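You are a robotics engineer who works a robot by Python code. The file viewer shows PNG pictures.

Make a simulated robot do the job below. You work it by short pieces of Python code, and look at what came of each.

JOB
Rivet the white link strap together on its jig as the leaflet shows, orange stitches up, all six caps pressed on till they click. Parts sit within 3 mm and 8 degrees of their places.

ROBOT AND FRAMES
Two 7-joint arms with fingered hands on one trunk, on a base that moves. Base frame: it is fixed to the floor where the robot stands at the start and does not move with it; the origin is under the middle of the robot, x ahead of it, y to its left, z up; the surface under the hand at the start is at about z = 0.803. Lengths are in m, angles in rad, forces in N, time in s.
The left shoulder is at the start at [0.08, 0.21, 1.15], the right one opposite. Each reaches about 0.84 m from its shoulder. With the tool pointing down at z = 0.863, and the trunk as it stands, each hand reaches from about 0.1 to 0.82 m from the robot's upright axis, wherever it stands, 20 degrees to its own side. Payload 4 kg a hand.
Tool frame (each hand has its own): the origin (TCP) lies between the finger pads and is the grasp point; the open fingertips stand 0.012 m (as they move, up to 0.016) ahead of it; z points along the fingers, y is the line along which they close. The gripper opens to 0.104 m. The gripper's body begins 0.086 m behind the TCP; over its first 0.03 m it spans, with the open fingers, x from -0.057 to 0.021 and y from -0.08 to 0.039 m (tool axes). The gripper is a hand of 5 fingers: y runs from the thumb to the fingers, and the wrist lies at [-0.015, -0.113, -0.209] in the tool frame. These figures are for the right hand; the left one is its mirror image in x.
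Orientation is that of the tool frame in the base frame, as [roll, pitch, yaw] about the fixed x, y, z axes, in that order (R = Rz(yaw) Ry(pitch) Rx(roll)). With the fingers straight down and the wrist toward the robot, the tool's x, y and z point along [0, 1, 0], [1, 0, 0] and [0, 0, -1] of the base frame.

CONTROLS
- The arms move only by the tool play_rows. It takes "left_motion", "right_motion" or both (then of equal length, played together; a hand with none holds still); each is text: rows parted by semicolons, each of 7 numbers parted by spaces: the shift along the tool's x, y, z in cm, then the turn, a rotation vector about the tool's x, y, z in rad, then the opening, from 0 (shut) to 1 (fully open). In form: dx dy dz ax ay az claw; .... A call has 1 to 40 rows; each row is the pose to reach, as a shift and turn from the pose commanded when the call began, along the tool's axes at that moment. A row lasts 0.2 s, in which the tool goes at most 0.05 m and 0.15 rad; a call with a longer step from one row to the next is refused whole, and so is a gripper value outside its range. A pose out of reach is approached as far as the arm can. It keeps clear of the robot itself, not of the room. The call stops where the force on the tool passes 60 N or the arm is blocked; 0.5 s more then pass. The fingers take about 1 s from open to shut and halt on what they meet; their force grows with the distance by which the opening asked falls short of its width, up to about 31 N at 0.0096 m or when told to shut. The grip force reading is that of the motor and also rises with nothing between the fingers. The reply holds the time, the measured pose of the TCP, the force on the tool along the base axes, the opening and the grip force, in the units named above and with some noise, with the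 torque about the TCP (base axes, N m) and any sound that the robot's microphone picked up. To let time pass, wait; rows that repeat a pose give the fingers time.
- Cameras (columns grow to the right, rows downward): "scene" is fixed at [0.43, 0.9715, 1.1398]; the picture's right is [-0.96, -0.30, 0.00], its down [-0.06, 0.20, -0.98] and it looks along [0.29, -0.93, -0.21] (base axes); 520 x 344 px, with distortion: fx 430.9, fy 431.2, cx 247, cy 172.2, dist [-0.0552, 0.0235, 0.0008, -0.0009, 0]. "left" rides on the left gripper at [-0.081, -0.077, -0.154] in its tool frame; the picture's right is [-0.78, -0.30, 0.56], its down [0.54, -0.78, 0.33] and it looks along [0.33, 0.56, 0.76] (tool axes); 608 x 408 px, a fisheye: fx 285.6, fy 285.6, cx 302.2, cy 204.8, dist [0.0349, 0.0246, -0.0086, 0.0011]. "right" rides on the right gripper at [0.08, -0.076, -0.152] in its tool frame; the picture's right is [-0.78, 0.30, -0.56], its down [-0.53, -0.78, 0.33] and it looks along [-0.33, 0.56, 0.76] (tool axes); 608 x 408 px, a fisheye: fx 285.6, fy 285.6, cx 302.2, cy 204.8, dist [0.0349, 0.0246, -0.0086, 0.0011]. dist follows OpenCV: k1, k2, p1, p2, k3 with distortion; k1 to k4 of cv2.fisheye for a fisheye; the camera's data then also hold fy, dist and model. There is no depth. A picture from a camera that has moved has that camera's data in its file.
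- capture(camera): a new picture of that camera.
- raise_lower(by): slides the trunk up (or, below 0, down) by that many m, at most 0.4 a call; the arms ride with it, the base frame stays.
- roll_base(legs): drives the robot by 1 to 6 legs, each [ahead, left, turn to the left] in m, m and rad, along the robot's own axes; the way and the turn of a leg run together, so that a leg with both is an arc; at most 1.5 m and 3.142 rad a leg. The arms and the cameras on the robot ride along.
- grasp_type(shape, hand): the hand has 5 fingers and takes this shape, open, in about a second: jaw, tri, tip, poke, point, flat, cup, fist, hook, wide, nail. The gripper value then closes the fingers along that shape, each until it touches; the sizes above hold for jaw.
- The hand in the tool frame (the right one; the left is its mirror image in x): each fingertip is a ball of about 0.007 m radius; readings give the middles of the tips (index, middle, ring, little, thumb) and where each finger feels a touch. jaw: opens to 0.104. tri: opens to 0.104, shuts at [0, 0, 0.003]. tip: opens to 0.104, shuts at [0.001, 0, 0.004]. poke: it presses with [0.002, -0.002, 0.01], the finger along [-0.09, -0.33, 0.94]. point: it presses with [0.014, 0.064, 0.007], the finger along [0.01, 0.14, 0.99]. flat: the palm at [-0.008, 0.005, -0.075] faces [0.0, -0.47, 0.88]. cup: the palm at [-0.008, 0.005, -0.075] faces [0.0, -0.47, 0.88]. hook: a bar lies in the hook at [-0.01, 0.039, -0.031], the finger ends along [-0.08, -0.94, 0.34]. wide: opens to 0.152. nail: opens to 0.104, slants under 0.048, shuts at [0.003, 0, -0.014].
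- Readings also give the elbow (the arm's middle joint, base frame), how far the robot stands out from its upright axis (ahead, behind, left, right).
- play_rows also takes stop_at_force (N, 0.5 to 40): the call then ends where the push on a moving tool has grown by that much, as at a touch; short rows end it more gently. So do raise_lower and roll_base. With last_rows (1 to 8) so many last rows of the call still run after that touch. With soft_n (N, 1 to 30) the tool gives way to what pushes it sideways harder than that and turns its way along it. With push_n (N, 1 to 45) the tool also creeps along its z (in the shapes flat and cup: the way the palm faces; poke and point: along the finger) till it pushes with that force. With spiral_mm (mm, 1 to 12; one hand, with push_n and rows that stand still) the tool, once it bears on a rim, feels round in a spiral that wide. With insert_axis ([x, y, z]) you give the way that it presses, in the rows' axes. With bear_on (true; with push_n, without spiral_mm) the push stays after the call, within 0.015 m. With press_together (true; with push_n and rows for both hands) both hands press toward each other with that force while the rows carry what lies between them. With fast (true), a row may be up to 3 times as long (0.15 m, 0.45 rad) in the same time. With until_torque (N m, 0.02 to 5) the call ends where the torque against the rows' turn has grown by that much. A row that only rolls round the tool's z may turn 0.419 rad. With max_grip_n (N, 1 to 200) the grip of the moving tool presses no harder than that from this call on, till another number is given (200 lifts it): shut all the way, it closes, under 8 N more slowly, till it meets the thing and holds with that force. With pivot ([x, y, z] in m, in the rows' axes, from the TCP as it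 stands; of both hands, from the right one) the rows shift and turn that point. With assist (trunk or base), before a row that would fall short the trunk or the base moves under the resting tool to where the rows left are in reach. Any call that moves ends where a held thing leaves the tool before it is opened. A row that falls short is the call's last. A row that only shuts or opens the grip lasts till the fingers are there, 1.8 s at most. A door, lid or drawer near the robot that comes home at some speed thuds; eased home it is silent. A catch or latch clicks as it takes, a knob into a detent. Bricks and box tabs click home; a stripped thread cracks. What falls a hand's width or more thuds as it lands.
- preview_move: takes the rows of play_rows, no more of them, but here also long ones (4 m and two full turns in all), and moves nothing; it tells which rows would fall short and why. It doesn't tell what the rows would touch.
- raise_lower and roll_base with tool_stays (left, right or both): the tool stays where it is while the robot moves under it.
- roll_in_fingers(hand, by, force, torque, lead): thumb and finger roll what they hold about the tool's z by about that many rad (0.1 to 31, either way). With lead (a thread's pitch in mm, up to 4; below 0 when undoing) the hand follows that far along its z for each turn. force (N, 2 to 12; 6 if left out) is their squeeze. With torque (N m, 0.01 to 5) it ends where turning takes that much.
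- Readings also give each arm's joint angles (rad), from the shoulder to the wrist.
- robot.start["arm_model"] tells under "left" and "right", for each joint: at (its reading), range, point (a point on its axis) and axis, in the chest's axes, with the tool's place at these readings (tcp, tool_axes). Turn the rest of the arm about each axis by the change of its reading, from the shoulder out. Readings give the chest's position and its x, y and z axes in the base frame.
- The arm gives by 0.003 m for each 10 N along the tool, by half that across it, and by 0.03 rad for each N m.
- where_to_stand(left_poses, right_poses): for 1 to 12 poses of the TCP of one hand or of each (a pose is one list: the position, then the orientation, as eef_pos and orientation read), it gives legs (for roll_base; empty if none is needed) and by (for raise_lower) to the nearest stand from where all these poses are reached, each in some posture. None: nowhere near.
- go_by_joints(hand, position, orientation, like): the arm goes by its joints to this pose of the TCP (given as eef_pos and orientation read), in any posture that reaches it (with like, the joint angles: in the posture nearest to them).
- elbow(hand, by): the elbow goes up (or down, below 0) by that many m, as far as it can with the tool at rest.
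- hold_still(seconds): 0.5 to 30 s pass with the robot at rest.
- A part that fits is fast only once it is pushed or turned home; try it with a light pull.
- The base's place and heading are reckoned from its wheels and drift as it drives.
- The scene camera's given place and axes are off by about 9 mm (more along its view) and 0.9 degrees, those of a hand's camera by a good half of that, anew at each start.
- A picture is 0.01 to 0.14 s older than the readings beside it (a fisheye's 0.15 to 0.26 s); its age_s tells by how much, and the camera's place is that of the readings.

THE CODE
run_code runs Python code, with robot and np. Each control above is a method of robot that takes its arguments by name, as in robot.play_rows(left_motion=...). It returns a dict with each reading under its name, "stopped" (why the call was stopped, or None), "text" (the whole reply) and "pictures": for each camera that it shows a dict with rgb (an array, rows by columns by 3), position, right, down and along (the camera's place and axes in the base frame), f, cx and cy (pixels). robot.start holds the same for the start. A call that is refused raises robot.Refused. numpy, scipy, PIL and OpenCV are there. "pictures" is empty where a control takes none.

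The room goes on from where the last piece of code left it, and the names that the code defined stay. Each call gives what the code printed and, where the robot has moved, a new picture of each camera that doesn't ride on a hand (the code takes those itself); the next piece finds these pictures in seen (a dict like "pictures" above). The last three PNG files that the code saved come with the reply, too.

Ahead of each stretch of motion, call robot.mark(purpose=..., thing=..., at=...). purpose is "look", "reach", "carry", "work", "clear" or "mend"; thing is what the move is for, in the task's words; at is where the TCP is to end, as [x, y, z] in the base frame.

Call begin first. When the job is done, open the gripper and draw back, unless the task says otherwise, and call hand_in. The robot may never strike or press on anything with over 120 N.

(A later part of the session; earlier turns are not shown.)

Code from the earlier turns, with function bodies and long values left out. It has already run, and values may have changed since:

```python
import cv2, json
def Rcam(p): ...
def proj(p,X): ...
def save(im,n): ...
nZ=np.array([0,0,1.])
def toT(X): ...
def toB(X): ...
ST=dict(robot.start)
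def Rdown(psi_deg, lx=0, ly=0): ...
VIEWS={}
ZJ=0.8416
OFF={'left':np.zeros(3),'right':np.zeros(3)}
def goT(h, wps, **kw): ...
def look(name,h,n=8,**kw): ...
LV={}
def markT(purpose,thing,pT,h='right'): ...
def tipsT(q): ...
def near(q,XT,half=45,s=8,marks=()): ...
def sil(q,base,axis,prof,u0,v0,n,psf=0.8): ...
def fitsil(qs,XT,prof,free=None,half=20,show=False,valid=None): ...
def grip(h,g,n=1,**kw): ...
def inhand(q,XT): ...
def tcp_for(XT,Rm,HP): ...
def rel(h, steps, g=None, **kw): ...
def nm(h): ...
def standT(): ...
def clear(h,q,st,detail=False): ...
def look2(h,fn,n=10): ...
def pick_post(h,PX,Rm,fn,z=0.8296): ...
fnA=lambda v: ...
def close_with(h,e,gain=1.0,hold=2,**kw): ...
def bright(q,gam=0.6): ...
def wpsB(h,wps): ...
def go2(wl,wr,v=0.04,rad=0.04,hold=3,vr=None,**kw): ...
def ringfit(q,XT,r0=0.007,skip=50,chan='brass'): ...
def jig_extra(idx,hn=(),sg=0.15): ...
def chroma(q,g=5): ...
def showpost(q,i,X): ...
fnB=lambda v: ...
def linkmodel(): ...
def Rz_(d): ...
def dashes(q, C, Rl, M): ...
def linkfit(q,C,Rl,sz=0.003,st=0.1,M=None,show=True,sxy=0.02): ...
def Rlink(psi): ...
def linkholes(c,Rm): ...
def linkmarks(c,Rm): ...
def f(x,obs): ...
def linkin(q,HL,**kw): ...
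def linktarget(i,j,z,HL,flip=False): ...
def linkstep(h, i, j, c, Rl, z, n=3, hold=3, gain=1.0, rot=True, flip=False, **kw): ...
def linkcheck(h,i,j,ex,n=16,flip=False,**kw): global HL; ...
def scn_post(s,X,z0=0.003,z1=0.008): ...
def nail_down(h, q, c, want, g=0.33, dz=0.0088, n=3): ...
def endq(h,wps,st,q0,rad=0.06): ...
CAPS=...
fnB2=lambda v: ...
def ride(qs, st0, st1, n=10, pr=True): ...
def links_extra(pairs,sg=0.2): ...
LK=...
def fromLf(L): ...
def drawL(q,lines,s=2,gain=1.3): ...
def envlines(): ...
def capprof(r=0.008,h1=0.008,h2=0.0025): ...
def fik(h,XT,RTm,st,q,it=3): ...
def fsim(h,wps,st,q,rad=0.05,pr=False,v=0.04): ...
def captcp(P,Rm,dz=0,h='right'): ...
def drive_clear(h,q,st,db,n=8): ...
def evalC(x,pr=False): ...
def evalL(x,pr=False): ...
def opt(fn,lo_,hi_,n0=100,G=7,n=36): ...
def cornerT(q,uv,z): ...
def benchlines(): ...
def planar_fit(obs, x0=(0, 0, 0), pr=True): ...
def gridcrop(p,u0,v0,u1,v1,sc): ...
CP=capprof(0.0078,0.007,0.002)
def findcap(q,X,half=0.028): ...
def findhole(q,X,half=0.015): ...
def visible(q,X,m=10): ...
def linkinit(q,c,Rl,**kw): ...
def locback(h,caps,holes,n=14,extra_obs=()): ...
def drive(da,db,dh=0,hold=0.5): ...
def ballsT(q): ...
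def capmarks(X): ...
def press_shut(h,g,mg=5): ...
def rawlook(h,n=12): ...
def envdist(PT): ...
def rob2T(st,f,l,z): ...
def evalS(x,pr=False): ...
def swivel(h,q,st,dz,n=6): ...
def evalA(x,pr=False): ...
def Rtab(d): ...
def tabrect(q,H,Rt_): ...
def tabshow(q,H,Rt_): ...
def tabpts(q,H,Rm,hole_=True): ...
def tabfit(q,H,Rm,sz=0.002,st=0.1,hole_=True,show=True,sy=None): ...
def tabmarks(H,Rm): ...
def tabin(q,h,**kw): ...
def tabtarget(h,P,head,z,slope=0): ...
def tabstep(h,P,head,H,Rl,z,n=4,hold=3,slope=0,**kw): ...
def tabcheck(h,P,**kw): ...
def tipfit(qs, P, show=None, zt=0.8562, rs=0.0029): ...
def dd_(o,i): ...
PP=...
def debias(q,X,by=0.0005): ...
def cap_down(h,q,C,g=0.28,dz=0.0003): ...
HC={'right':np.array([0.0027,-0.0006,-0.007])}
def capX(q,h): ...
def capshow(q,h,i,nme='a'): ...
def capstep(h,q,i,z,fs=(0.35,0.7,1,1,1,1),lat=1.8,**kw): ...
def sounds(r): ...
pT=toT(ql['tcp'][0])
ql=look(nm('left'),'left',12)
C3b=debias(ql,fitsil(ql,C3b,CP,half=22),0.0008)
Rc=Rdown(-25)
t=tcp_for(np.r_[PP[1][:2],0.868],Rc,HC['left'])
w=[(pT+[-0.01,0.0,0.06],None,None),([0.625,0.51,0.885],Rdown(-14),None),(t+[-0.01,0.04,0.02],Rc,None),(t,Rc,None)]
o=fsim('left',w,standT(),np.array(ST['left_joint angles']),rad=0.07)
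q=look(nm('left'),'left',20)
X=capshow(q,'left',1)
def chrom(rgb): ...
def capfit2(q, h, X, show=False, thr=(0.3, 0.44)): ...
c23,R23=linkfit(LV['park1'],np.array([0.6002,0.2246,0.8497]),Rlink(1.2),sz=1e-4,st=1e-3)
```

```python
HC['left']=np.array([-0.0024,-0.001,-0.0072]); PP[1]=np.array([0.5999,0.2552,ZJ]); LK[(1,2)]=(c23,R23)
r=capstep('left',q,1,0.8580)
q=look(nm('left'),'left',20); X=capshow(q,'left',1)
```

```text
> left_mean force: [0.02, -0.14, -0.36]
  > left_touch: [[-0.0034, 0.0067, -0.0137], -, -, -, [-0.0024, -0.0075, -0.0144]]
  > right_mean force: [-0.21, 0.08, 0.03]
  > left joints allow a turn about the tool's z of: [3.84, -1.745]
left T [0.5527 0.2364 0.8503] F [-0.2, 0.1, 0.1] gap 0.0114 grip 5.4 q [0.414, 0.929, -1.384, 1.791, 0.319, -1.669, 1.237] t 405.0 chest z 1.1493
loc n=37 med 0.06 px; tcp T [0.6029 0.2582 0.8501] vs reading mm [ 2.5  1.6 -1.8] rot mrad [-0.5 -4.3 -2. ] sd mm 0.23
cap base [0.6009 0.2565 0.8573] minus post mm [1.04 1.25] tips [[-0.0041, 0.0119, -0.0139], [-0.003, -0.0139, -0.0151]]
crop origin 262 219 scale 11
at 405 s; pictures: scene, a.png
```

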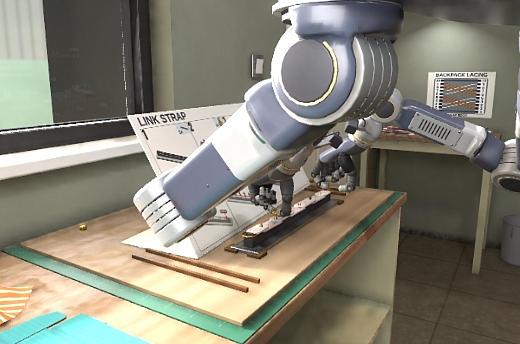

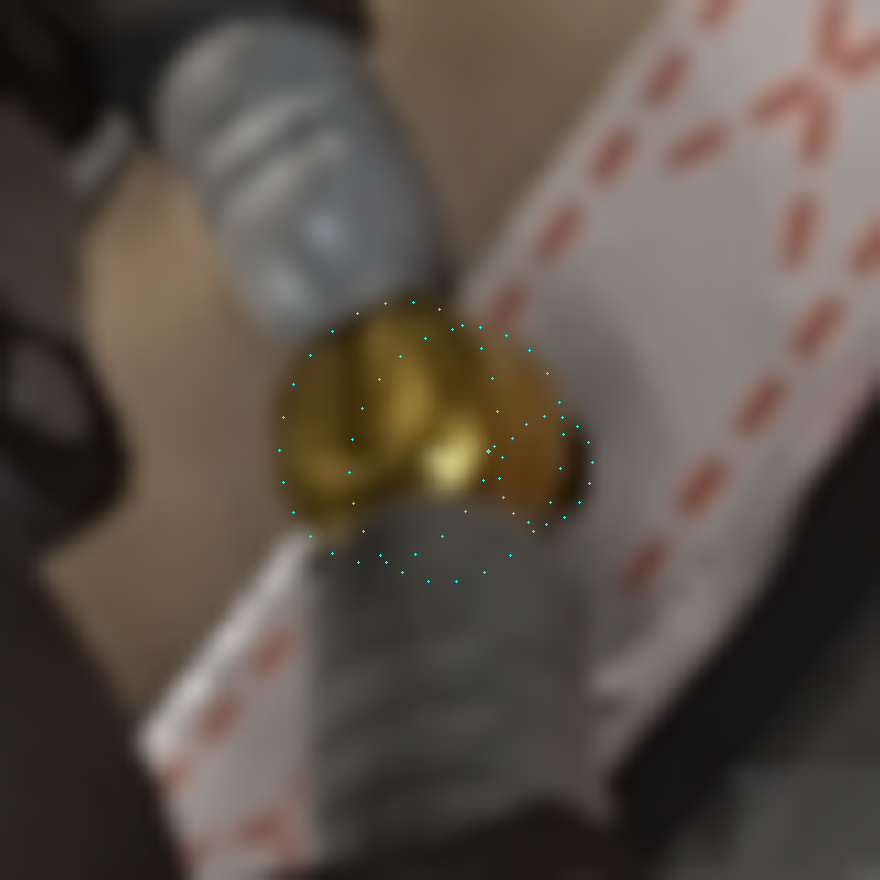

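```python
dx,dy=-0.0010,-0.0012
r=rel('left',[(dx,dy,0),(dx,dy,-0.0005),(dx,dy,-0.0015),(dx,dy,-0.0026),(dx,dy,-0.0034),(dx,dy,-0.0034),(dx,dy,-0.0034)],stop_at_force=2.5); print(r['stopped'])
q=look(nm('left'),'left',20); X=capshow(q,'left',1)
```

```text
> left_mean force: [-0.04, 0.04, 0.09]
  > left_touch: [[-0.0044, 0.007, -0.014], -, -, -, [-0.0031, -0.0079, -0.0146]]
  > right_mean force: [0.19, 0.52, 0.11]
  > left joints allow a turn about the tool's z of: [3.84, -1.745]
left T [0.5531 0.2354 0.8454] F [0.5, 0.5, 0.0] gap 0.0114 grip 5.4 q [0.412, 0.922, -1.389, 1.785, 0.311, -1.663, 1.241] t 406.6 chest z 1.1493
None
loc n=36 med 0.07 px; tcp T [0.6016 0.2572 0.8466] vs reading mm [ 0.8  1.6 -0.3] rot mrad [-0.3 -4.4 -2.1] sd mm 0.24
cap base [0.5997 0.2555 0.8538] minus post mm [-0.23  0.32] tips [[-0.0041, 0.0119, -0.0139], [-0.003, -0.0139, -0.0151]]
crop origin 262 219 scale 11
at 407 s; pictures: scene, a.png
```

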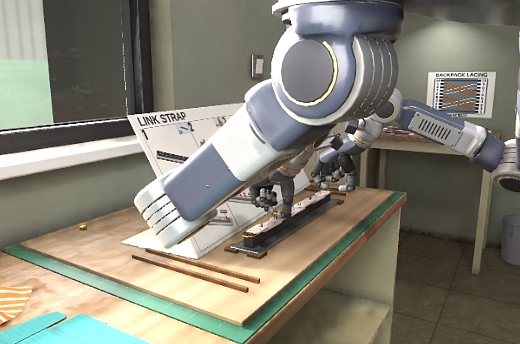

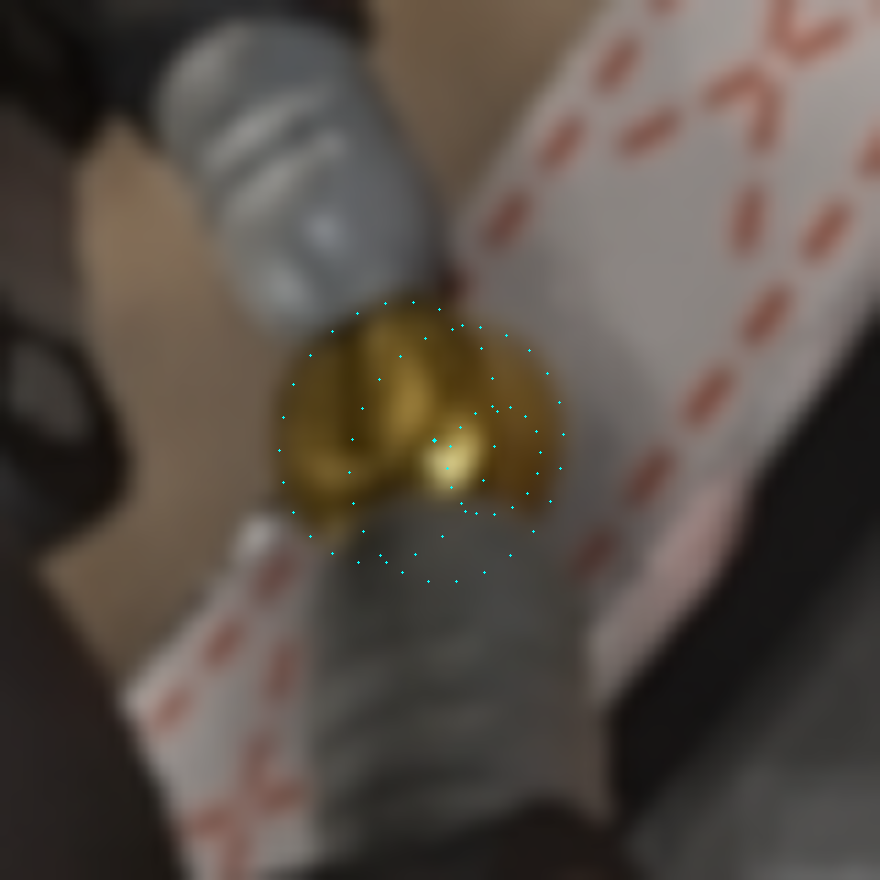

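```python
def cap_set(h,q,i,z=0.8506,lat=(0,0)):
    dz=z-capX(q,h)[2]; r=rel(h,[(lat[0]*f,lat[1]*f,dz*f) for f in (0.25,0.5,0.75,1,1)],stop_at_force=2.0); print(r['stopped']); sounds(r)
    markT('work','cap',np.r_[PP[i][:2],0.851],h)
    r=rel(h,[(0,0,0,0.22),(0,0,0,0.22),(0,0,0.004,0.22),(0,0,0.010,0.22),(0,0,0.0135,0.22),(0,0,0.0135,0.22),(0,0,0.0135,0.22)]); sounds(r)
    q=look(nm(h),h,16); LV['set%d'%i]=q; Xc=np.r_[PP[i][:2],0.8513]; capfit2(q,h,Xc)
    save(near(q,Xc,half=40,s=11,marks=capmarks(Xc)),'a'); return q
q=cap_set('left',q,1)
```

```text
> left_touch: [[-0.0037, 0.0076, -0.0128], -, -, -, [-0.0027, -0.0082, -0.0153]]
  > left joints allow a turn about the tool's z of: [3.84, -1.745]
  > stopped in row 5 (left hand): the force on the tool changed by as much as was asked; the commanded pose now lies on the row's line, as far along as the tool got
STOPPED stopped in row 5 (left hand): the force on the tool changed by as much as was asked; the commanded pose now lies on the row's line, as far along as the tool got
left T [0.5518 0.235  0.8461] F [-0.2, 0.1, 0.4] gap 0.0115 grip 4.6 q [0.41, 0.918, -1.389, 1.784, 0.309, -1.662, 1.241] t 408.1 chest z 1.1493
stopped in row 5 (left hand): the force on the tool changed by as much as was asked; the commanded pose now lies on the row's line, as far along as the tool got
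SOUND []
  > left_mean force: [0.17, 0.01, 0.03]
  > right_mean force: [-0.05, -0.18, 0.04]
  > left joints allow a turn about the tool's z of: [3.84, -0.524]
left T [0.5513 0.2345 0.8583] F [-0.5, 0.7, -0.1] gap 0.0229 grip 0.1 q [0.398, 0.939, -1.36, 1.798, 0.33, -1.693, 1.232] t 410.9 chest z 1.1493
SOUND []
loc n=36 med 0.07 px; tcp T [0.601  0.2567 0.8591] vs reading mm [ 2.   2.  -0.8] rot mrad [-0.1 -3.4 -1.9] sd mm 0.26
shift [-1.42  0.39] same height: tool [1.64 0.42 0.  ]  same y: tool [ 1.18 -0.   -0.93]
crop origin 273 223 scale 11
at 411 s; pictures: scene, a.png
```

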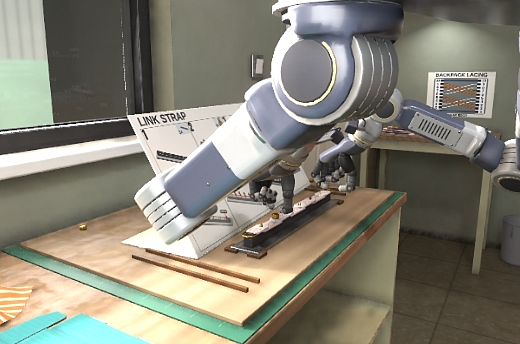

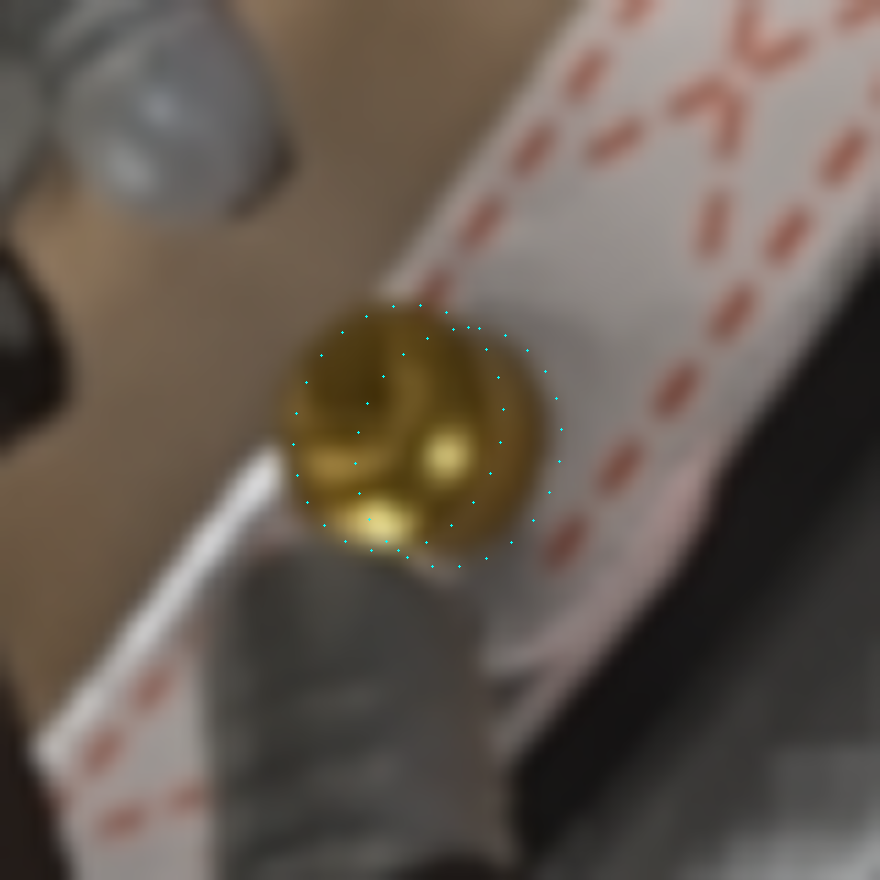

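```python
def cap_press(h,i,F=14):
    r=grip(h,0,n=2,max_grip_n=15)
    q=look(nm(h),h,10); B=ballsT(q); d=PP[i]-B; z1=0.8690-B[2]; print('balls',B.round(4),'shift',(d[:2]*1000).round(1))
    zs=[z1*0.5,z1]+[z1-0.001*k for k in range(1,13)]
    r=rel(h,[(d[0],d[1],z) for z in zs],stop_at_force=F); L=sounds(r)
    q=look(nm(h),h,10); print('balls',ballsT(q).round(4)); Xc=np.r_[PP[i][:2],0.8497]
    save(near(q,Xc,half=40,s=11,marks=capmarks(Xc)),'a'); return q,L
q,L=cap_press('left',1)
```

```text
> left_mean force: [-0.16, -0.12, -0.16]
  > right_mean force: [0.03, 0.08, 0.04]
  > left joints allow a turn about the tool's z of: [3.84, -0.524]
left T [0.5513 0.2346 0.8582] F [-0.1, 0.2, -0.6] gap 0.0 grip 13.9 q [0.398, 0.939, -1.36, 1.798, 0.33, -1.693, 1.232] t 412.6 chest z 1.1493
[[-0.0045, 0.004, -0.0137], [-0.0025, -0.0074, -0.0149]]
loc n=36 med 0.06 px; tcp T [0.6011 0.2568 0.8585] vs reading mm [ 2.1  2.1 -1.3] rot mrad [-0.1 -3.6 -2.1] sd mm 0.26
balls [0.598  0.2544 0.8727] shift [1.9 0.8]
  > left joints allow a turn about the tool's z of: [3.84, -1.745]
  > heard: snap
left T [0.555  0.2354 0.8491] F [-1.0, 0.8, 12.6] gap 0.0 grip 15.6 q [0.417, 0.915, -1.379, 1.784, 0.304, -1.655, 1.227] t 415.6 chest z 1.1504
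SOUND ['heard: snap']
loc n=37 med 0.07 px; tcp T [0.6043 0.2574 0.8494] vs reading mm [ 1.6  1.7 -1.3] rot mrad [ 0.3 -3.1 -2.3] sd mm 0.24
balls [0.6013 0.2555 0.8653]
crop origin 271 223 scale 11
at 416 s; pictures: scene, a.png
```

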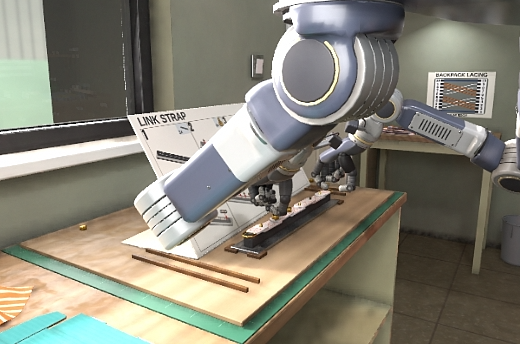

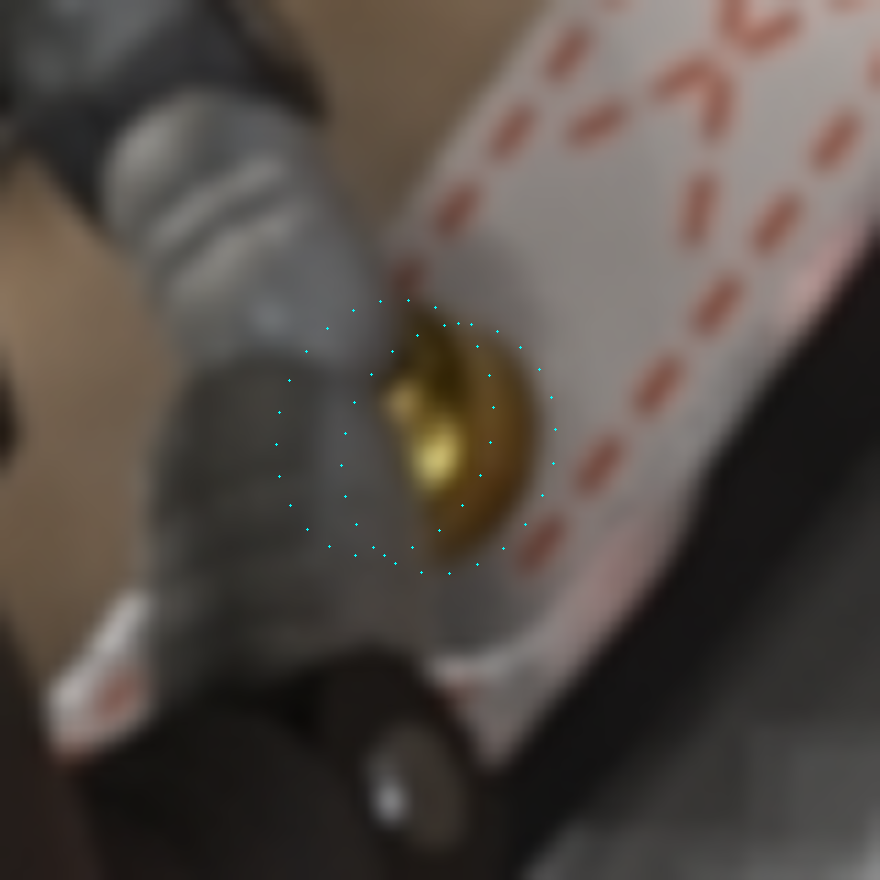

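```python
st=standT(); q0=np.array(ST['left_joint angles']); pT=toT(q['tcp'][0]); C4=CAPS['C4']
for psi in (-15,-30,-45,-60,-75):
  for lx,ly in ((0,0),(4,0),(-4,0),(0,8),(0,-8)):
    R4=Rdown(psi,lx,ly); g=captcp(C4,R4,0,'left')
    w=[(pT+[-0.005,0.01,0.04],None,None),([0.63,0.53,0.90],Rdown(-40),None),([0.88,0.60,0.87],Rdown(min(psi,-45)),None),(g+[0,0.01,0.025],R4,None),(g,R4,None)]
    o=fsim('left',w,st,q0,rad=0.08); print(psi,lx,ly,np.round(o[1:],3),o[0].round(2),clear('left',o[0],st,True))
```

```text
-15 0 0 [0.024 0.    0.093 0.171] [ 0.58  1.25 -1.25  0.46  0.99 -0.79  0.24] 0.024 hand6-wall (table 0.015)
-15 4 0 [0.02  0.    0.093 0.171] [ 0.51  1.29 -1.23  0.31  1.08 -0.84  0.14] 0.020 hand6-wall (table 0.014)
-15 -4 0 [0.028 0.    0.093 0.171] [ 0.64  1.21 -1.26  0.58  0.9  -0.74  0.33] 0.028 hand6-wall (table 0.013)
-15 0 8 [0.011 0.    0.093 0.171] [ 0.54  1.26 -1.3   0.47  0.85 -0.83  0.34] 0.011 arm10-panel (table 0.015)
-15 0 -8 [0.022 0.    0.093 0.171] [ 0.61  1.23 -1.18  0.43  1.15 -0.77  0.12] 0.022 hand6-wall (table 0.014)
-30 0 0 [0.016 0.    0.093 0.172] [ 0.57  1.26 -1.16  0.34  1.26 -0.78 -0.28] 0.016 hand7-wall (table 0.015)
-30 4 0 [0.012 0.    0.093 0.115] [ 0.47  1.32 -1.14  0.15  1.31 -0.84 -0.37] 0.012 hand7-wall (table 0.014)
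-30 -4 0 [0.02  0.    0.093 0.172] [ 0.64  1.22 -1.17  0.47  1.21 -0.72 -0.23] 0.020 hand7-wall (table 0.013)
-30 0 8 [0.02  0.    0.093 0.172] [ 0.58  1.25 -1.25  0.45  1.07 -0.77 -0.11] 0.020 hand7-wall (table 0.015)
-30 0 -8 [0.012 0.    0.093 0.125] [ 0.52  1.29 -1.05  0.16  1.44 -0.83 -0.48] 0.012 hand7-wall (table 0.014)
-45 0 0 [0.011 0.057 0.093 0.03 ] [ 0.44  1.35 -1.02  0.06  1.53 -0.87 -0.91] 0.013 hand7-wall (table 0.033)
-45 4 0 [-0.     0.141  0.093  0.03 ] [ 0.42  1.36 -1.06  0.06  1.5  -0.92 -0.85] 0.019 hand7-wall (table 0.037)
-45 -4 0 [0.013 0.    0.093 0.155] [ 0.55  1.27 -1.03  0.19  1.51 -0.82 -0.84] 0.013 hand7-wall (table 0.013)
-45 0 8 [0.016 0.    0.093 0.172] [ 0.56  1.27 -1.15  0.32  1.33 -0.79 -0.64] 0.016 hand7-wall (table 0.015)
-45 0 -8 [0.005 0.124 0.093 0.03 ] [ 0.43  1.35 -0.95  0.06  1.66 -0.97 -0.98] 0.022 hand4-sill (table 0.048)
-60 0 0 [0.019 0.16  0.093 0.03 ] [ 0.4   1.37 -1.    0.06  1.75 -1.03 -1.31] 0.019 arm10-panel (table 0.056)
-60 4 0 [-0.026  0.421  0.093  0.03 ] [ 0.21  1.51 -1.    0.06  1.74 -1.1  -1.46] -0.026 hand14-panel (table 0.146)
-60 -4 0 [-0.012  0.341  0.093  0.03 ] [ 0.29  1.47 -0.91  0.06  1.81 -1.05 -1.54] -0.008 arm10-panel (table 0.137)
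-60 0 8 [0.015 0.096 0.093 0.03 ] [ 0.41  1.36 -1.04  0.06  1.63 -0.91 -1.27] 0.015 hand4-sill (table 0.044)
-60 0 -8 [0.016 0.198 0.093 0.03 ] [ 0.4   1.37 -1.02  0.06  1.83 -1.14 -1.31] 0.022 arm10-panel (table 0.060)
-75 0 0 [0.019 0.206 0.093 0.03 ] [ 0.42  1.38 -1.09  0.06  1.84 -1.2  -1.55] 0.030 arm10-panel (table 0.056)
-75 4 0 [-0.025  0.526  0.093  0.03 ] [ 0.49  1.36 -1.19  0.36  1.7  -1.06 -1.43] 0.001 arm10-panel (table 0.073)
-75 -4 0 [0.034 0.158 0.093 0.03 ] [ 0.44  1.37 -1.05  0.06  1.88 -1.21 -1.6 ] 0.039 hand14-panel (table 0.058)
-75 0 8 [0.024 0.165 0.093 0.03 ] [ 0.41  1.36 -1.03  0.06  1.84 -1.07 -1.64] 0.024 arm10-panel (table 0.050)
-75 0 -8 [-0.027  0.395  0.093  0.03 ] [ 0.25  1.51 -1.08  0.06  1.88 -1.43 -1.7 ] -0.027 hand14-panel (table 0.135)
at 416 s; pictures: none, as the robot has not moved
```

```python
R4=Rdown(-20); g=captcp(C4,R4,0,'left'); lag=np.array([0,0,0.0066])
w=[(pT+[-0.005,0.01,0.035],None,0.0),([0.63,0.53,0.895],Rdown(-40),0.2),([0.87,0.595,0.865],Rdown(-45),0.28),(g+[-0.012,0.012,0.028],R4,0.28)]
o=fsim('left',w,st,q0,rad=0.08,pr=2); print(np.round(o[1:],3))
markT('reach','cap',w[-1][0],'left')
r=goT('left',[(np.array(p_)+lag,R_,g_) for p_,R_,g_ in w],hold=3,rad=0.08,max_grip_n=5)
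ql=look(nm('left'),'left',16); C4=debias(ql,findcap(ql,C4),0.0006); print(C4,toT(ql['tcp'][0]))
save(near(ql,C4,half=50,s=8,marks=capmarks(C4)),'a'); save(cv2.resize(ql['rgb'],None,fx=1.6,fy=1.6),'b')
```

```text
0 [0.601 0.259 0.861] e 0.0000 body 0.093 0.067 hand10-panel (table 0.068) [ 0.42  0.93 -1.37  1.8   0.32 -1.68  1.22] elb [0.58 0.6  0.97]
2 [0.604 0.304 0.886] e 0.0000 body 0.104 0.074 hand10-panel (table 0.093) [ 0.59  0.93 -1.37  1.97  0.38 -1.72  1.13] elb [0.58 0.64 0.97]
4 [0.613 0.382 0.889] e 0.0000 body 0.123 0.062 hand10-panel (table 0.085) [ 0.98  0.88 -1.47  2.17  0.46 -1.63  0.91] elb [0.55 0.72 0.96]
6 [0.622 0.459 0.892] e 0.0000 body 0.137 0.052 hand10-panel (table 0.088) [ 1.42  0.89 -1.54  2.28  0.65 -1.48  0.6 ] elb [0.48 0.8  0.96]
8 [0.651 0.52  0.891] e 0.0000 body 0.140 0.046 hand8-panel (table 0.099) [ 1.69  0.96 -1.52  2.2   0.91 -1.33  0.26] elb [0.43 0.84 0.98]
10 [0.712 0.552 0.885] e 0.0000 body 0.144 0.056 hand5-panel (table 0.093) [ 1.66  1.01 -1.43  1.97  1.07 -1.24  0.03] elb [0.44 0.85 0.99]
12 [0.787 0.572 0.875] e 0.0000 body 0.150 0.089 hand5-panel (table 0.083) [ 1.52  1.08 -1.35  1.64  1.19 -1.17 -0.18] elb [0.48 0.84 1.01]
14 [0.856 0.577 0.865] e 0.0000 body 0.152 0.095 hand14-panel (table 0.073) [ 1.33  1.14 -1.28  1.31  1.29 -1.11 -0.37] elb [0.53 0.81 1.02]
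16 [0.914 0.542 0.853] e 0.0000 body 0.147 0.040 hand14-panel (table 0.061) [ 1.11  1.18 -1.27  1.08  1.19 -1.   -0.18] elb [0.57 0.77 1.03]
18 [0.963 0.484 0.84 ] e 0.0000 body 0.135 0.041 hand7-sill (table 0.048) [ 0.84  1.23 -1.27  0.81  1.07 -0.9   0.09] elb [0.61 0.7  1.05]
20 [0.983 0.46  0.835] e 0.0000 body 0.128 0.028 hand4-sill (table 0.043) [ 0.7   1.26 -1.26  0.64  1.04 -0.86  0.17] elb [0.62 0.67 1.06]
[0.028 0.    0.093 0.161]
  > left_mean force: [-0.05, 0.11, 0.08]
  > right_mean force: [0.22, 0.2, 0.2]
  > left joints allow a turn about the tool's z of: [0.524, -1.047]
left T [0.934  0.4332 0.8335] F [0.3, 0.2, 0.2] gap 0.0279 grip 0.0 q [0.714, 1.253, -1.236, 0.682, 0.993, -0.892, 0.195] t 420.5 chest z 1.1511
few features 0
few features 0
[0.99155629 0.44788276 0.8138    ] [0.97950973 0.45771336 0.83502223]
crop origin 270 196 scale 8
at 421 s; pictures: scene, a.png, b.png
```

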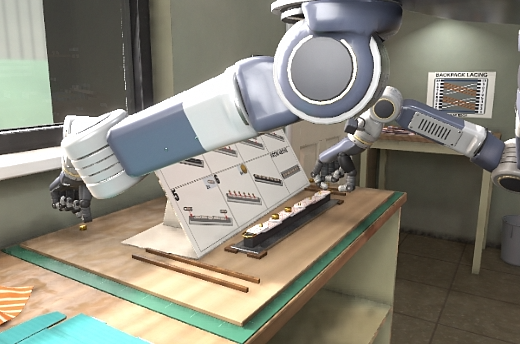

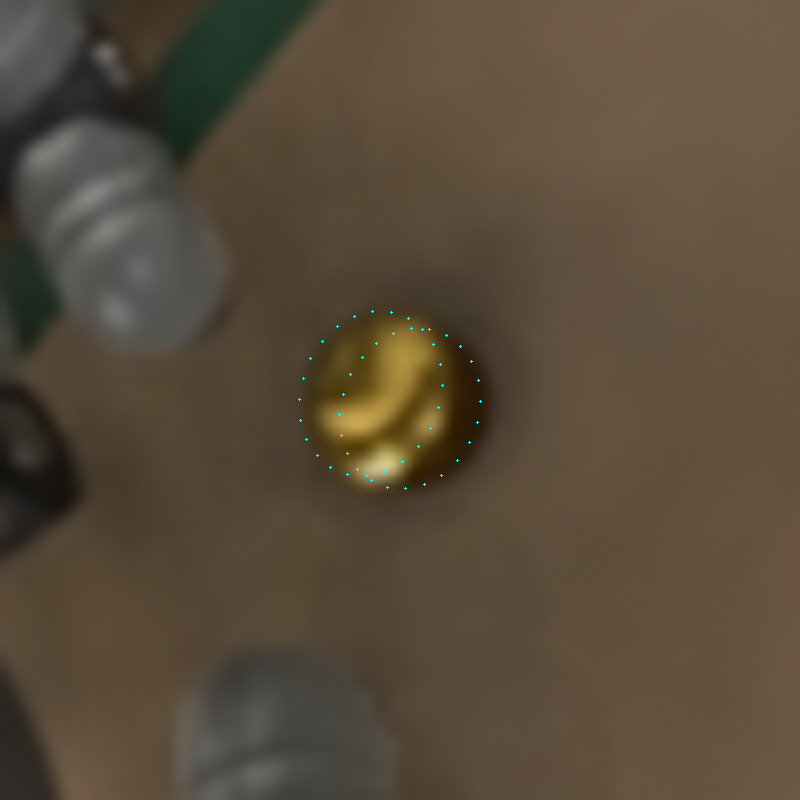

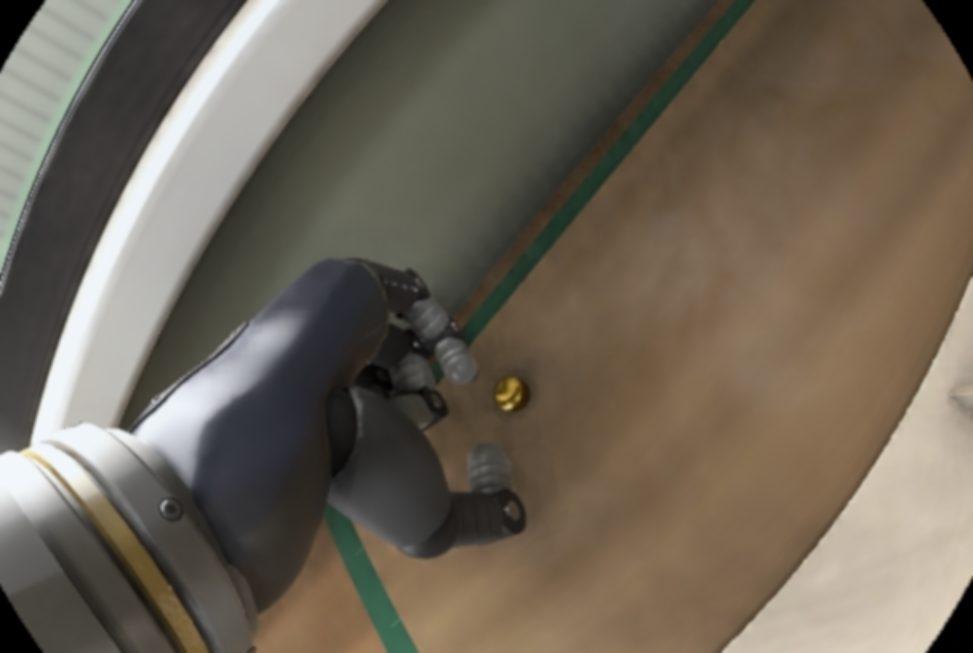

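```python
markT('reach','cap',captcp(C4,R4,0,'left'),'left')
p,Rt=ql['tcp']; want=np.array([-0.0033,-0.001,-0.0140+0.007+0.001]); d=toT(Rt@(inhand(ql,C4)-want)); print((d*1000).round(1))
r=rel('left',[(d[0]*min(1,f*2),d[1]*min(1,f*2),d[2]*f,0.28) for f in (0.15,0.33,0.52,0.72,0.9,1,1,1)])
ql=look(nm('left'),'left',16); C4b=debias(ql,fitsil(ql,C4,CP,half=22),0.0005); print(C4b,'in hand',(inhand(ql,C4b)*1000).round(1),tipsT(ql).round(4))
save(near(ql,C4b,half=40,s=10,marks=capmarks(C4b)),'a')
```

```text
[ 14.1  -7.  -27.2]
  > left_mean force: [0.09, -0.08, 0.02]
  > right_mean force: [0.03, -0.28, 0.17]
  > left joints allow a turn about the tool's z of: [0.349, -0.873]
left T [0.9488 0.4275 0.8079] F [-0.3, -0.4, 0.7] gap 0.0279 grip 0.0 q [0.611, 1.243, -1.196, 0.485, 1.031, -0.806, 0.094] t 422.8 chest z 1.1511
few features 0
few features 0
[0.99287633 0.44868696 0.8138    ] in hand [-3.7 -0.2 -4.4] [[1.013  0.4436 0.8214]
 [0.973  0.4579 0.8244]]
crop origin 266 218 scale 10
at 423 s; pictures: scene, a.png
```

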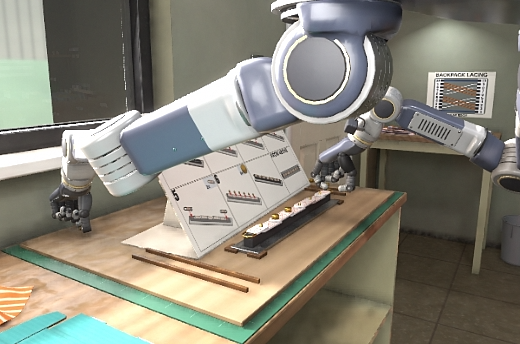

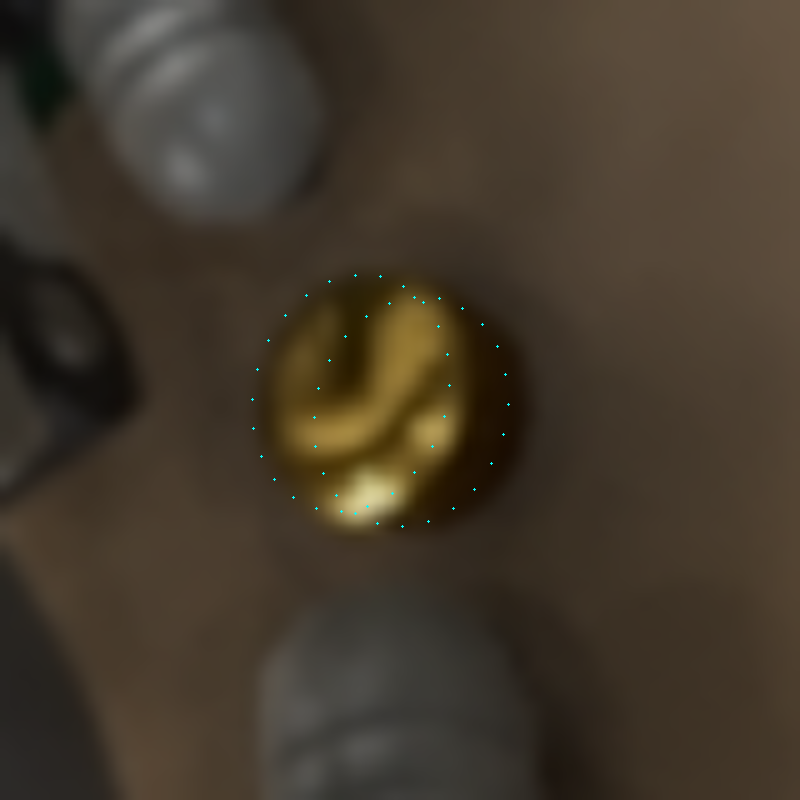

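```python
r=rel('left',[(-0.0002,-0.0007,-0.001),(-0.0002,-0.0007,-0.002)])
r=grip('left',0.28,n=3,push_n=2.5)
r=grip('left',0,n=4,push_n=2.5,max_grip_n=5)
ql=look(nm('left'),'left',16); p,Rt=ql['tcp']; X=toT(p+Rt@np.array([-0.0032,-0.001,-0.007])); capfit2(ql,'left',X)
save(near(ql,X,half=40,s=10,marks=capmarks(X)),'a')
```

```text
> left_touch: [[-0.006, 0.0166, -0.0058], -, -, -, -]
  > left joints allow a turn about the tool's z of: [0.349, -0.873]
left T [0.948  0.4271 0.8055] F [0.0, 0.2, 0.8] gap 0.028 grip 0.1 q [0.611, 1.239, -1.197, 0.487, 1.028, -0.805, 0.096] t 423.5 chest z 1.1511
  > left_mean force: [0.07, 0.04, 1.83]
  > left_touch: [[-0.0059, 0.0169, -0.0071], -, -, -, -]
  > right_mean force: [0.0, -0.12, -0.11]
  > left joints allow a turn about the tool's z of: [0.349, -0.873]
left T [0.9486 0.426  0.8058] F [-0.7, -0.4, 1.3] gap 0.0292 grip 0.2 q [0.607, 1.237, -1.196, 0.482, 1.028, -0.801, 0.096] t 424.5 chest z 1.1511
[[-0.0023, 0.0212, -0.0139], [-0.0018, -0.0221, -0.0149]]
  > left_mean force: [0.82, -0.05, 2.4]
  > left_touch: [[-0.0047, 0.0099, -0.0107], -, -, -, [-0.0042, -0.0087, -0.014]]
  > right_mean force: [0.1, -0.23, 0.05]
  > left joints allow a turn about the tool's z of: [0.349, -0.873]
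left T [0.9489 0.4262 0.806 ] F [0.4, 0.5, 2.3] gap 0.011 grip 5.2 q [0.607, 1.239, -1.196, 0.48, 1.03, -0.801, 0.094] t 426.4 chest z 1.1511
[[-0.0039, 0.0121, -0.0138], [-0.003, -0.0141, -0.0153]]
few features 0
few features 0
shift [ 0.76 -0.79] same height: tool [-1.11  0.3  -0.01]  same y: tool [-1.43  0.   -0.61]
crop origin 263 219 scale 10
at 426 s; pictures: scene, a.png
```

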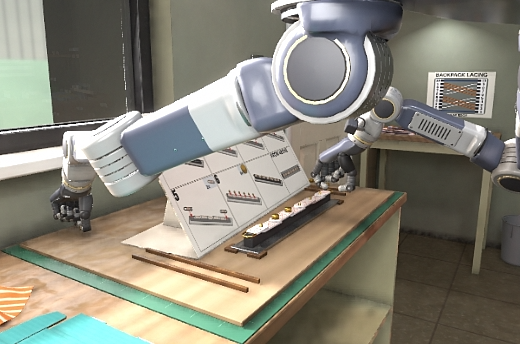

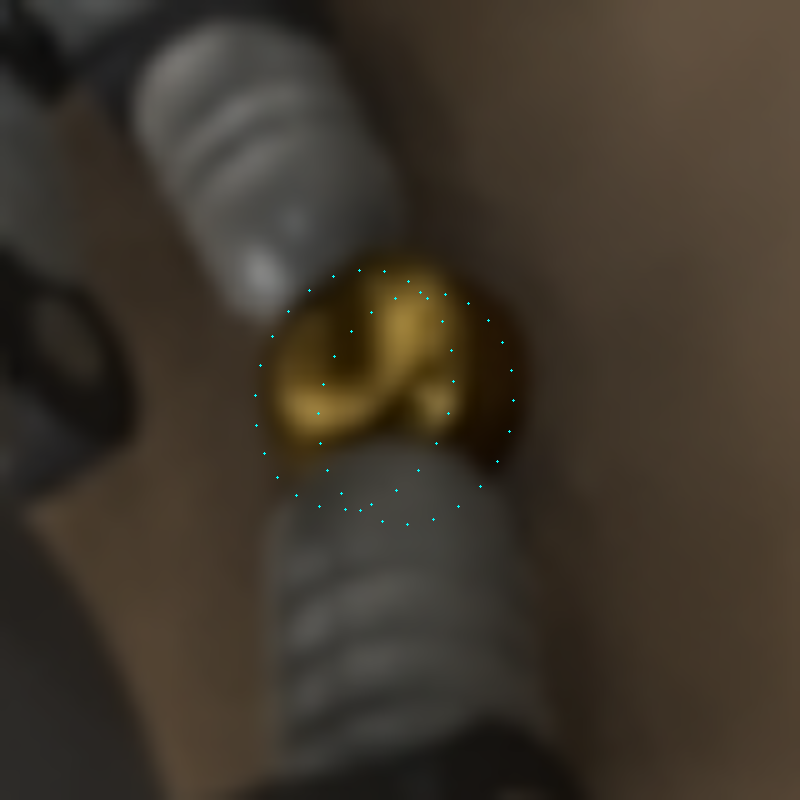

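```python
HC['left']=np.array([-0.0042,-0.0008,-0.007]); pT=toT(ql['tcp'][0])
Rc=Rdown(-25); t=tcp_for(np.r_[PP[0][:2],0.868],Rc,HC['left'])
markT('carry','cap',t,'left')
r=rel('left',[(0,0,0.003),(-0.0005,0.0005,0.009),(-0.003,0.003,0.017)])
assert ST['left_finger_gap']>0.009 and ST['left_gripper_force']>3
OFF['left']=toB(np.array([0.0015,0.0015,-0.001]))
w=[(pT+[-0.025,0.028,0.035],None,None),([0.87,0.595,0.865],Rdown(-45),None),([0.625,0.535,0.895],Rdown(-38),None),(t+[-0.003,0.04,0.022],Rc,None),(t,Rc,None)]
o=fsim('left',w,standT(),np.array(ST['left_joint angles']),rad=0.08); print(np.round(o[1:],3)); assert o[1]>0.02
r=goT('left',w,hold=3,rad=0.08)
q=look(nm('left'),'left',20); X=capshow(q,'left',0); capfit2(q,'left',X,True)
```

```text
> left_touch: [[-0.0047, 0.0061, -0.0133], -, -, -, [-0.0035, -0.0097, -0.0137]]
  > left joints allow a turn about the tool's z of: [0.349, -0.873]
left T [0.9454 0.4293 0.8221] F [-0.2, 0.6, -0.1] gap 0.0105 grip 3.0 q [0.646, 1.25, -1.199, 0.559, 1.007, -0.848, 0.131] t 427.5 chest z 1.1511
Traceback (most recent call last):
  File "code267", line 5, in <module>
    assert ST['left_finger_gap']>0.009 and ST['left_gripper_force']>3
           ^^^^^^^^^^^^^^^^^^^^^^^^^^^^^^^^^^^^^^^^^^^^^^^^^^^^^^^^^^
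AssertionError
at 427 s; pictures: scene
```

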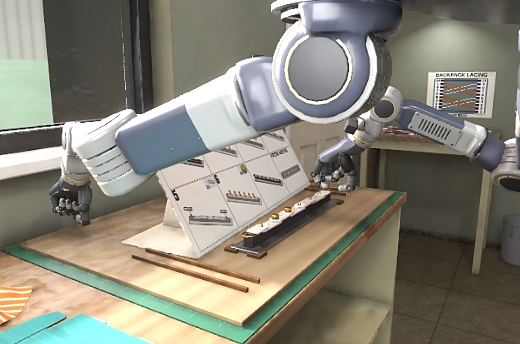

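```python
ql=look(nm('left'),'left',16); p,Rt=ql['tcp']; X=toT(p+Rt@HC['left']); capfit2(ql,'left',X); print(ql['tips'][[0,4]])
save(near(ql,X,half=40,s=10,marks=capmarks(X)),'a')
```

```text
few features 0
few features 0
shift [0.31 0.78] same height: tool [-0.05 -0.91  0.  ]  same y: tool [ 0.92 -0.    1.83]
[[-0.0031  0.0113 -0.0122]
 [-0.0025 -0.0147 -0.015 ]]
crop origin 264 218 scale 10
at 427 s; pictures: a.png
```

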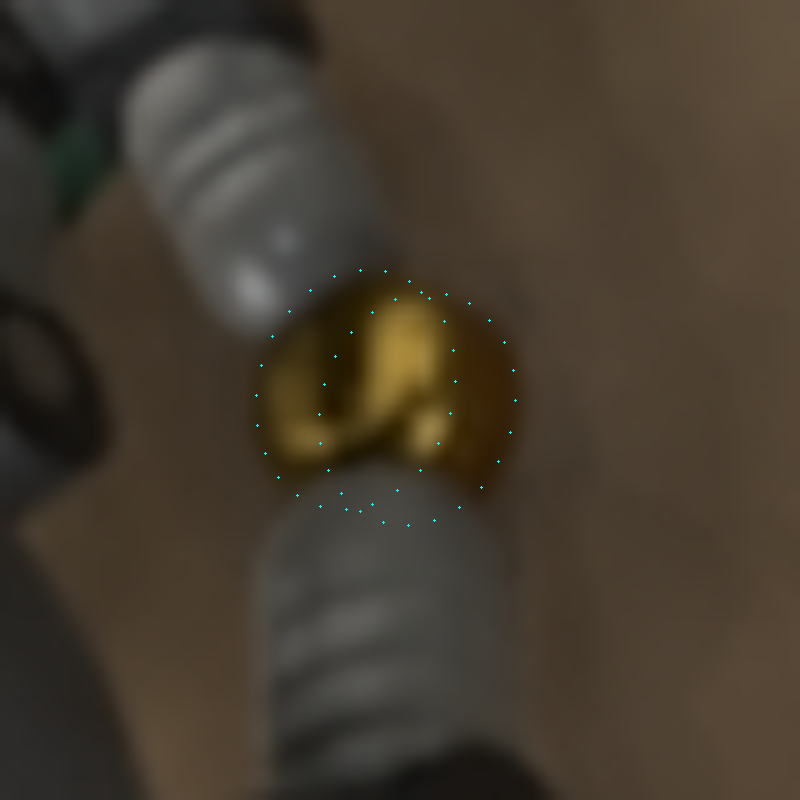

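```python
HC['left']=np.array([-0.0041,-0.0016,-0.0066])
t=tcp_for(np.r_[PP[0][:2],0.868],Rc,HC['left'])
OFF['left']=toB(np.array([0.0015,0.0015,-0.001]))
w=[(pT+[-0.025,0.028,0.035],None,None),([0.87,0.595,0.865],Rdown(-45),None),([0.625,0.535,0.895],Rdown(-38),None),(t+[-0.003,0.04,0.022],Rc,None),(t,Rc,None)]
o=fsim('left',w,standT(),np.array(ST['left_joint angles']),rad=0.08); print(np.round(o[1:],3)); assert o[1]>0.02
r=goT('left',w,hold=3,rad=0.08)
q=look(nm('left'),'left',20); X=capshow(q,'left',0); capfit2(q,'left',X,True)
```

```text
[0.028 0.    0.1   0.131]
  > left_mean force: [-0.05, 0.05, 0.21]
  > left_touch: [[-0.0041, 0.006, -0.0126], -, -, -, [-0.004, -0.0086, -0.0127]]
  > right_mean force: [0.14, 0.15, -0.08]
  > left joints allow a turn about the tool's z of: [4.014, -1.745]
left T [0.5595 0.2957 0.8606] F [-0.3, 0.5, 0.4] gap 0.01 grip 3.3 q [0.642, 0.836, -1.405, 1.984, 0.29, -1.714, 1.112] t 432.8 chest z 1.1492
loc n=29 med 0.07 px; tcp T [0.6065 0.3171 0.8608] vs reading mm [-0.   1.1 -1.3] rot mrad [-1.4 -1.3 -4.1] sd mm 0.23
cap base [0.6033 0.3142 0.8674] minus post mm [ 0.71 -0.24] tips [[-0.0032, 0.0111, -0.0138], [-0.0021, -0.0151, -0.0151]]
crop origin 265 219 scale 11
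shift [0.28 0.68] same height: tool [-0.06 -0.8  -0.  ]  same y: tool [ 0.81 -0.    1.63]
at 433 s; pictures: scene, a.png, fit.png
```

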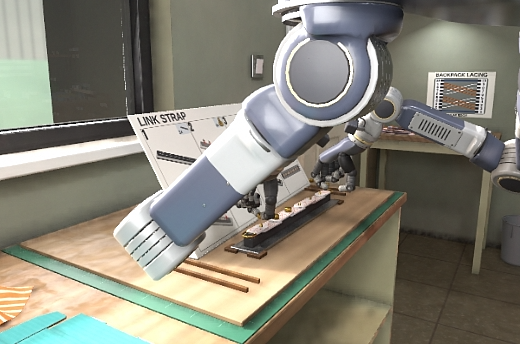

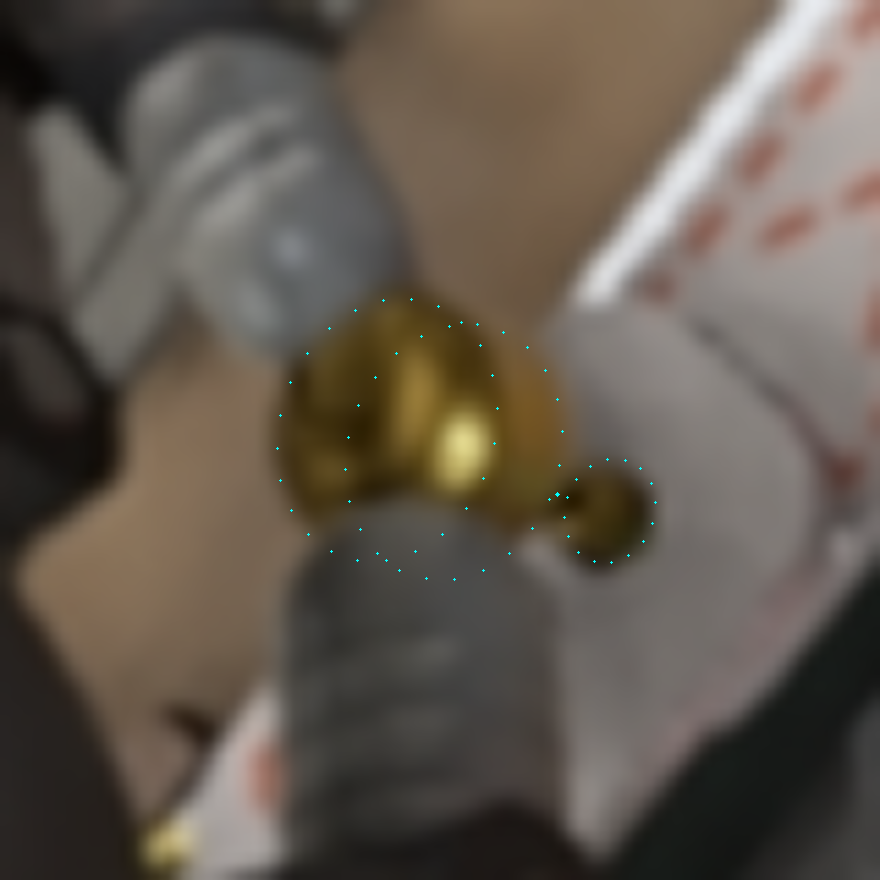

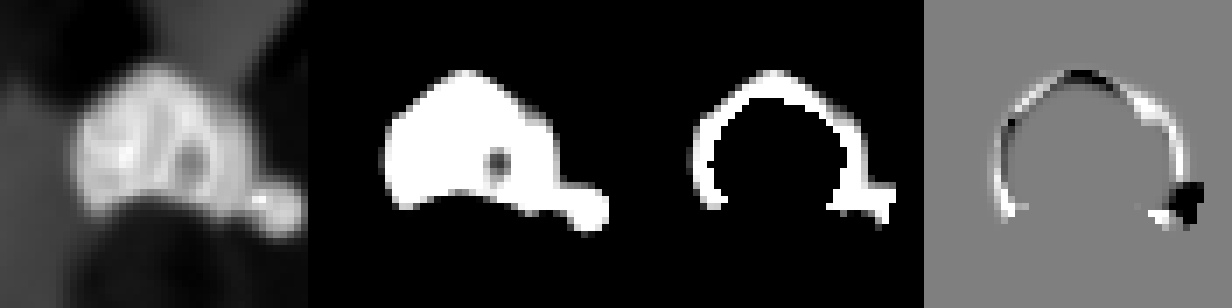

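```python
HC['left']=np.array([-0.0038,-0.0013,-0.0059]); PP[0]=np.array([0.6026,0.3146,ZJ])
r=capstep('left',q,0,0.8580)
q=look(nm('left'),'left',20); X=capshow(q,'left',0)
```

```text
> left_mean force: [0.13, -0.06, -0.06]
  > left_touch: [[-0.004, 0.0058, -0.0134], -, -, -, [-0.0036, -0.0094, -0.0126]]
  > right_mean force: [-0.5, 0.01, -0.03]
  > left joints allow a turn about the tool's z of: [4.014, -0.524]
left T [0.5568 0.2953 0.8523] F [0.0, 0.3, 0.2] gap 0.01 grip 3.0 q [0.651, 0.815, -1.429, 1.976, 0.265, -1.695, 1.117] t 434.1 chest z 1.1492
loc n=29 med 0.08 px; tcp T [0.6054 0.3169 0.8512] vs reading mm [ 1.6  1.2 -2.6] rot mrad [-2.3 -4.8 -1.4] sd mm 0.24
cap base [0.6026 0.314  0.8571] minus post mm [ 0.05 -0.6 ] tips [[-0.0032, 0.0111, -0.0138], [-0.0021, -0.0151, -0.0151]]
crop origin 265 219 scale 11
at 434 s; pictures: scene, a.png
```

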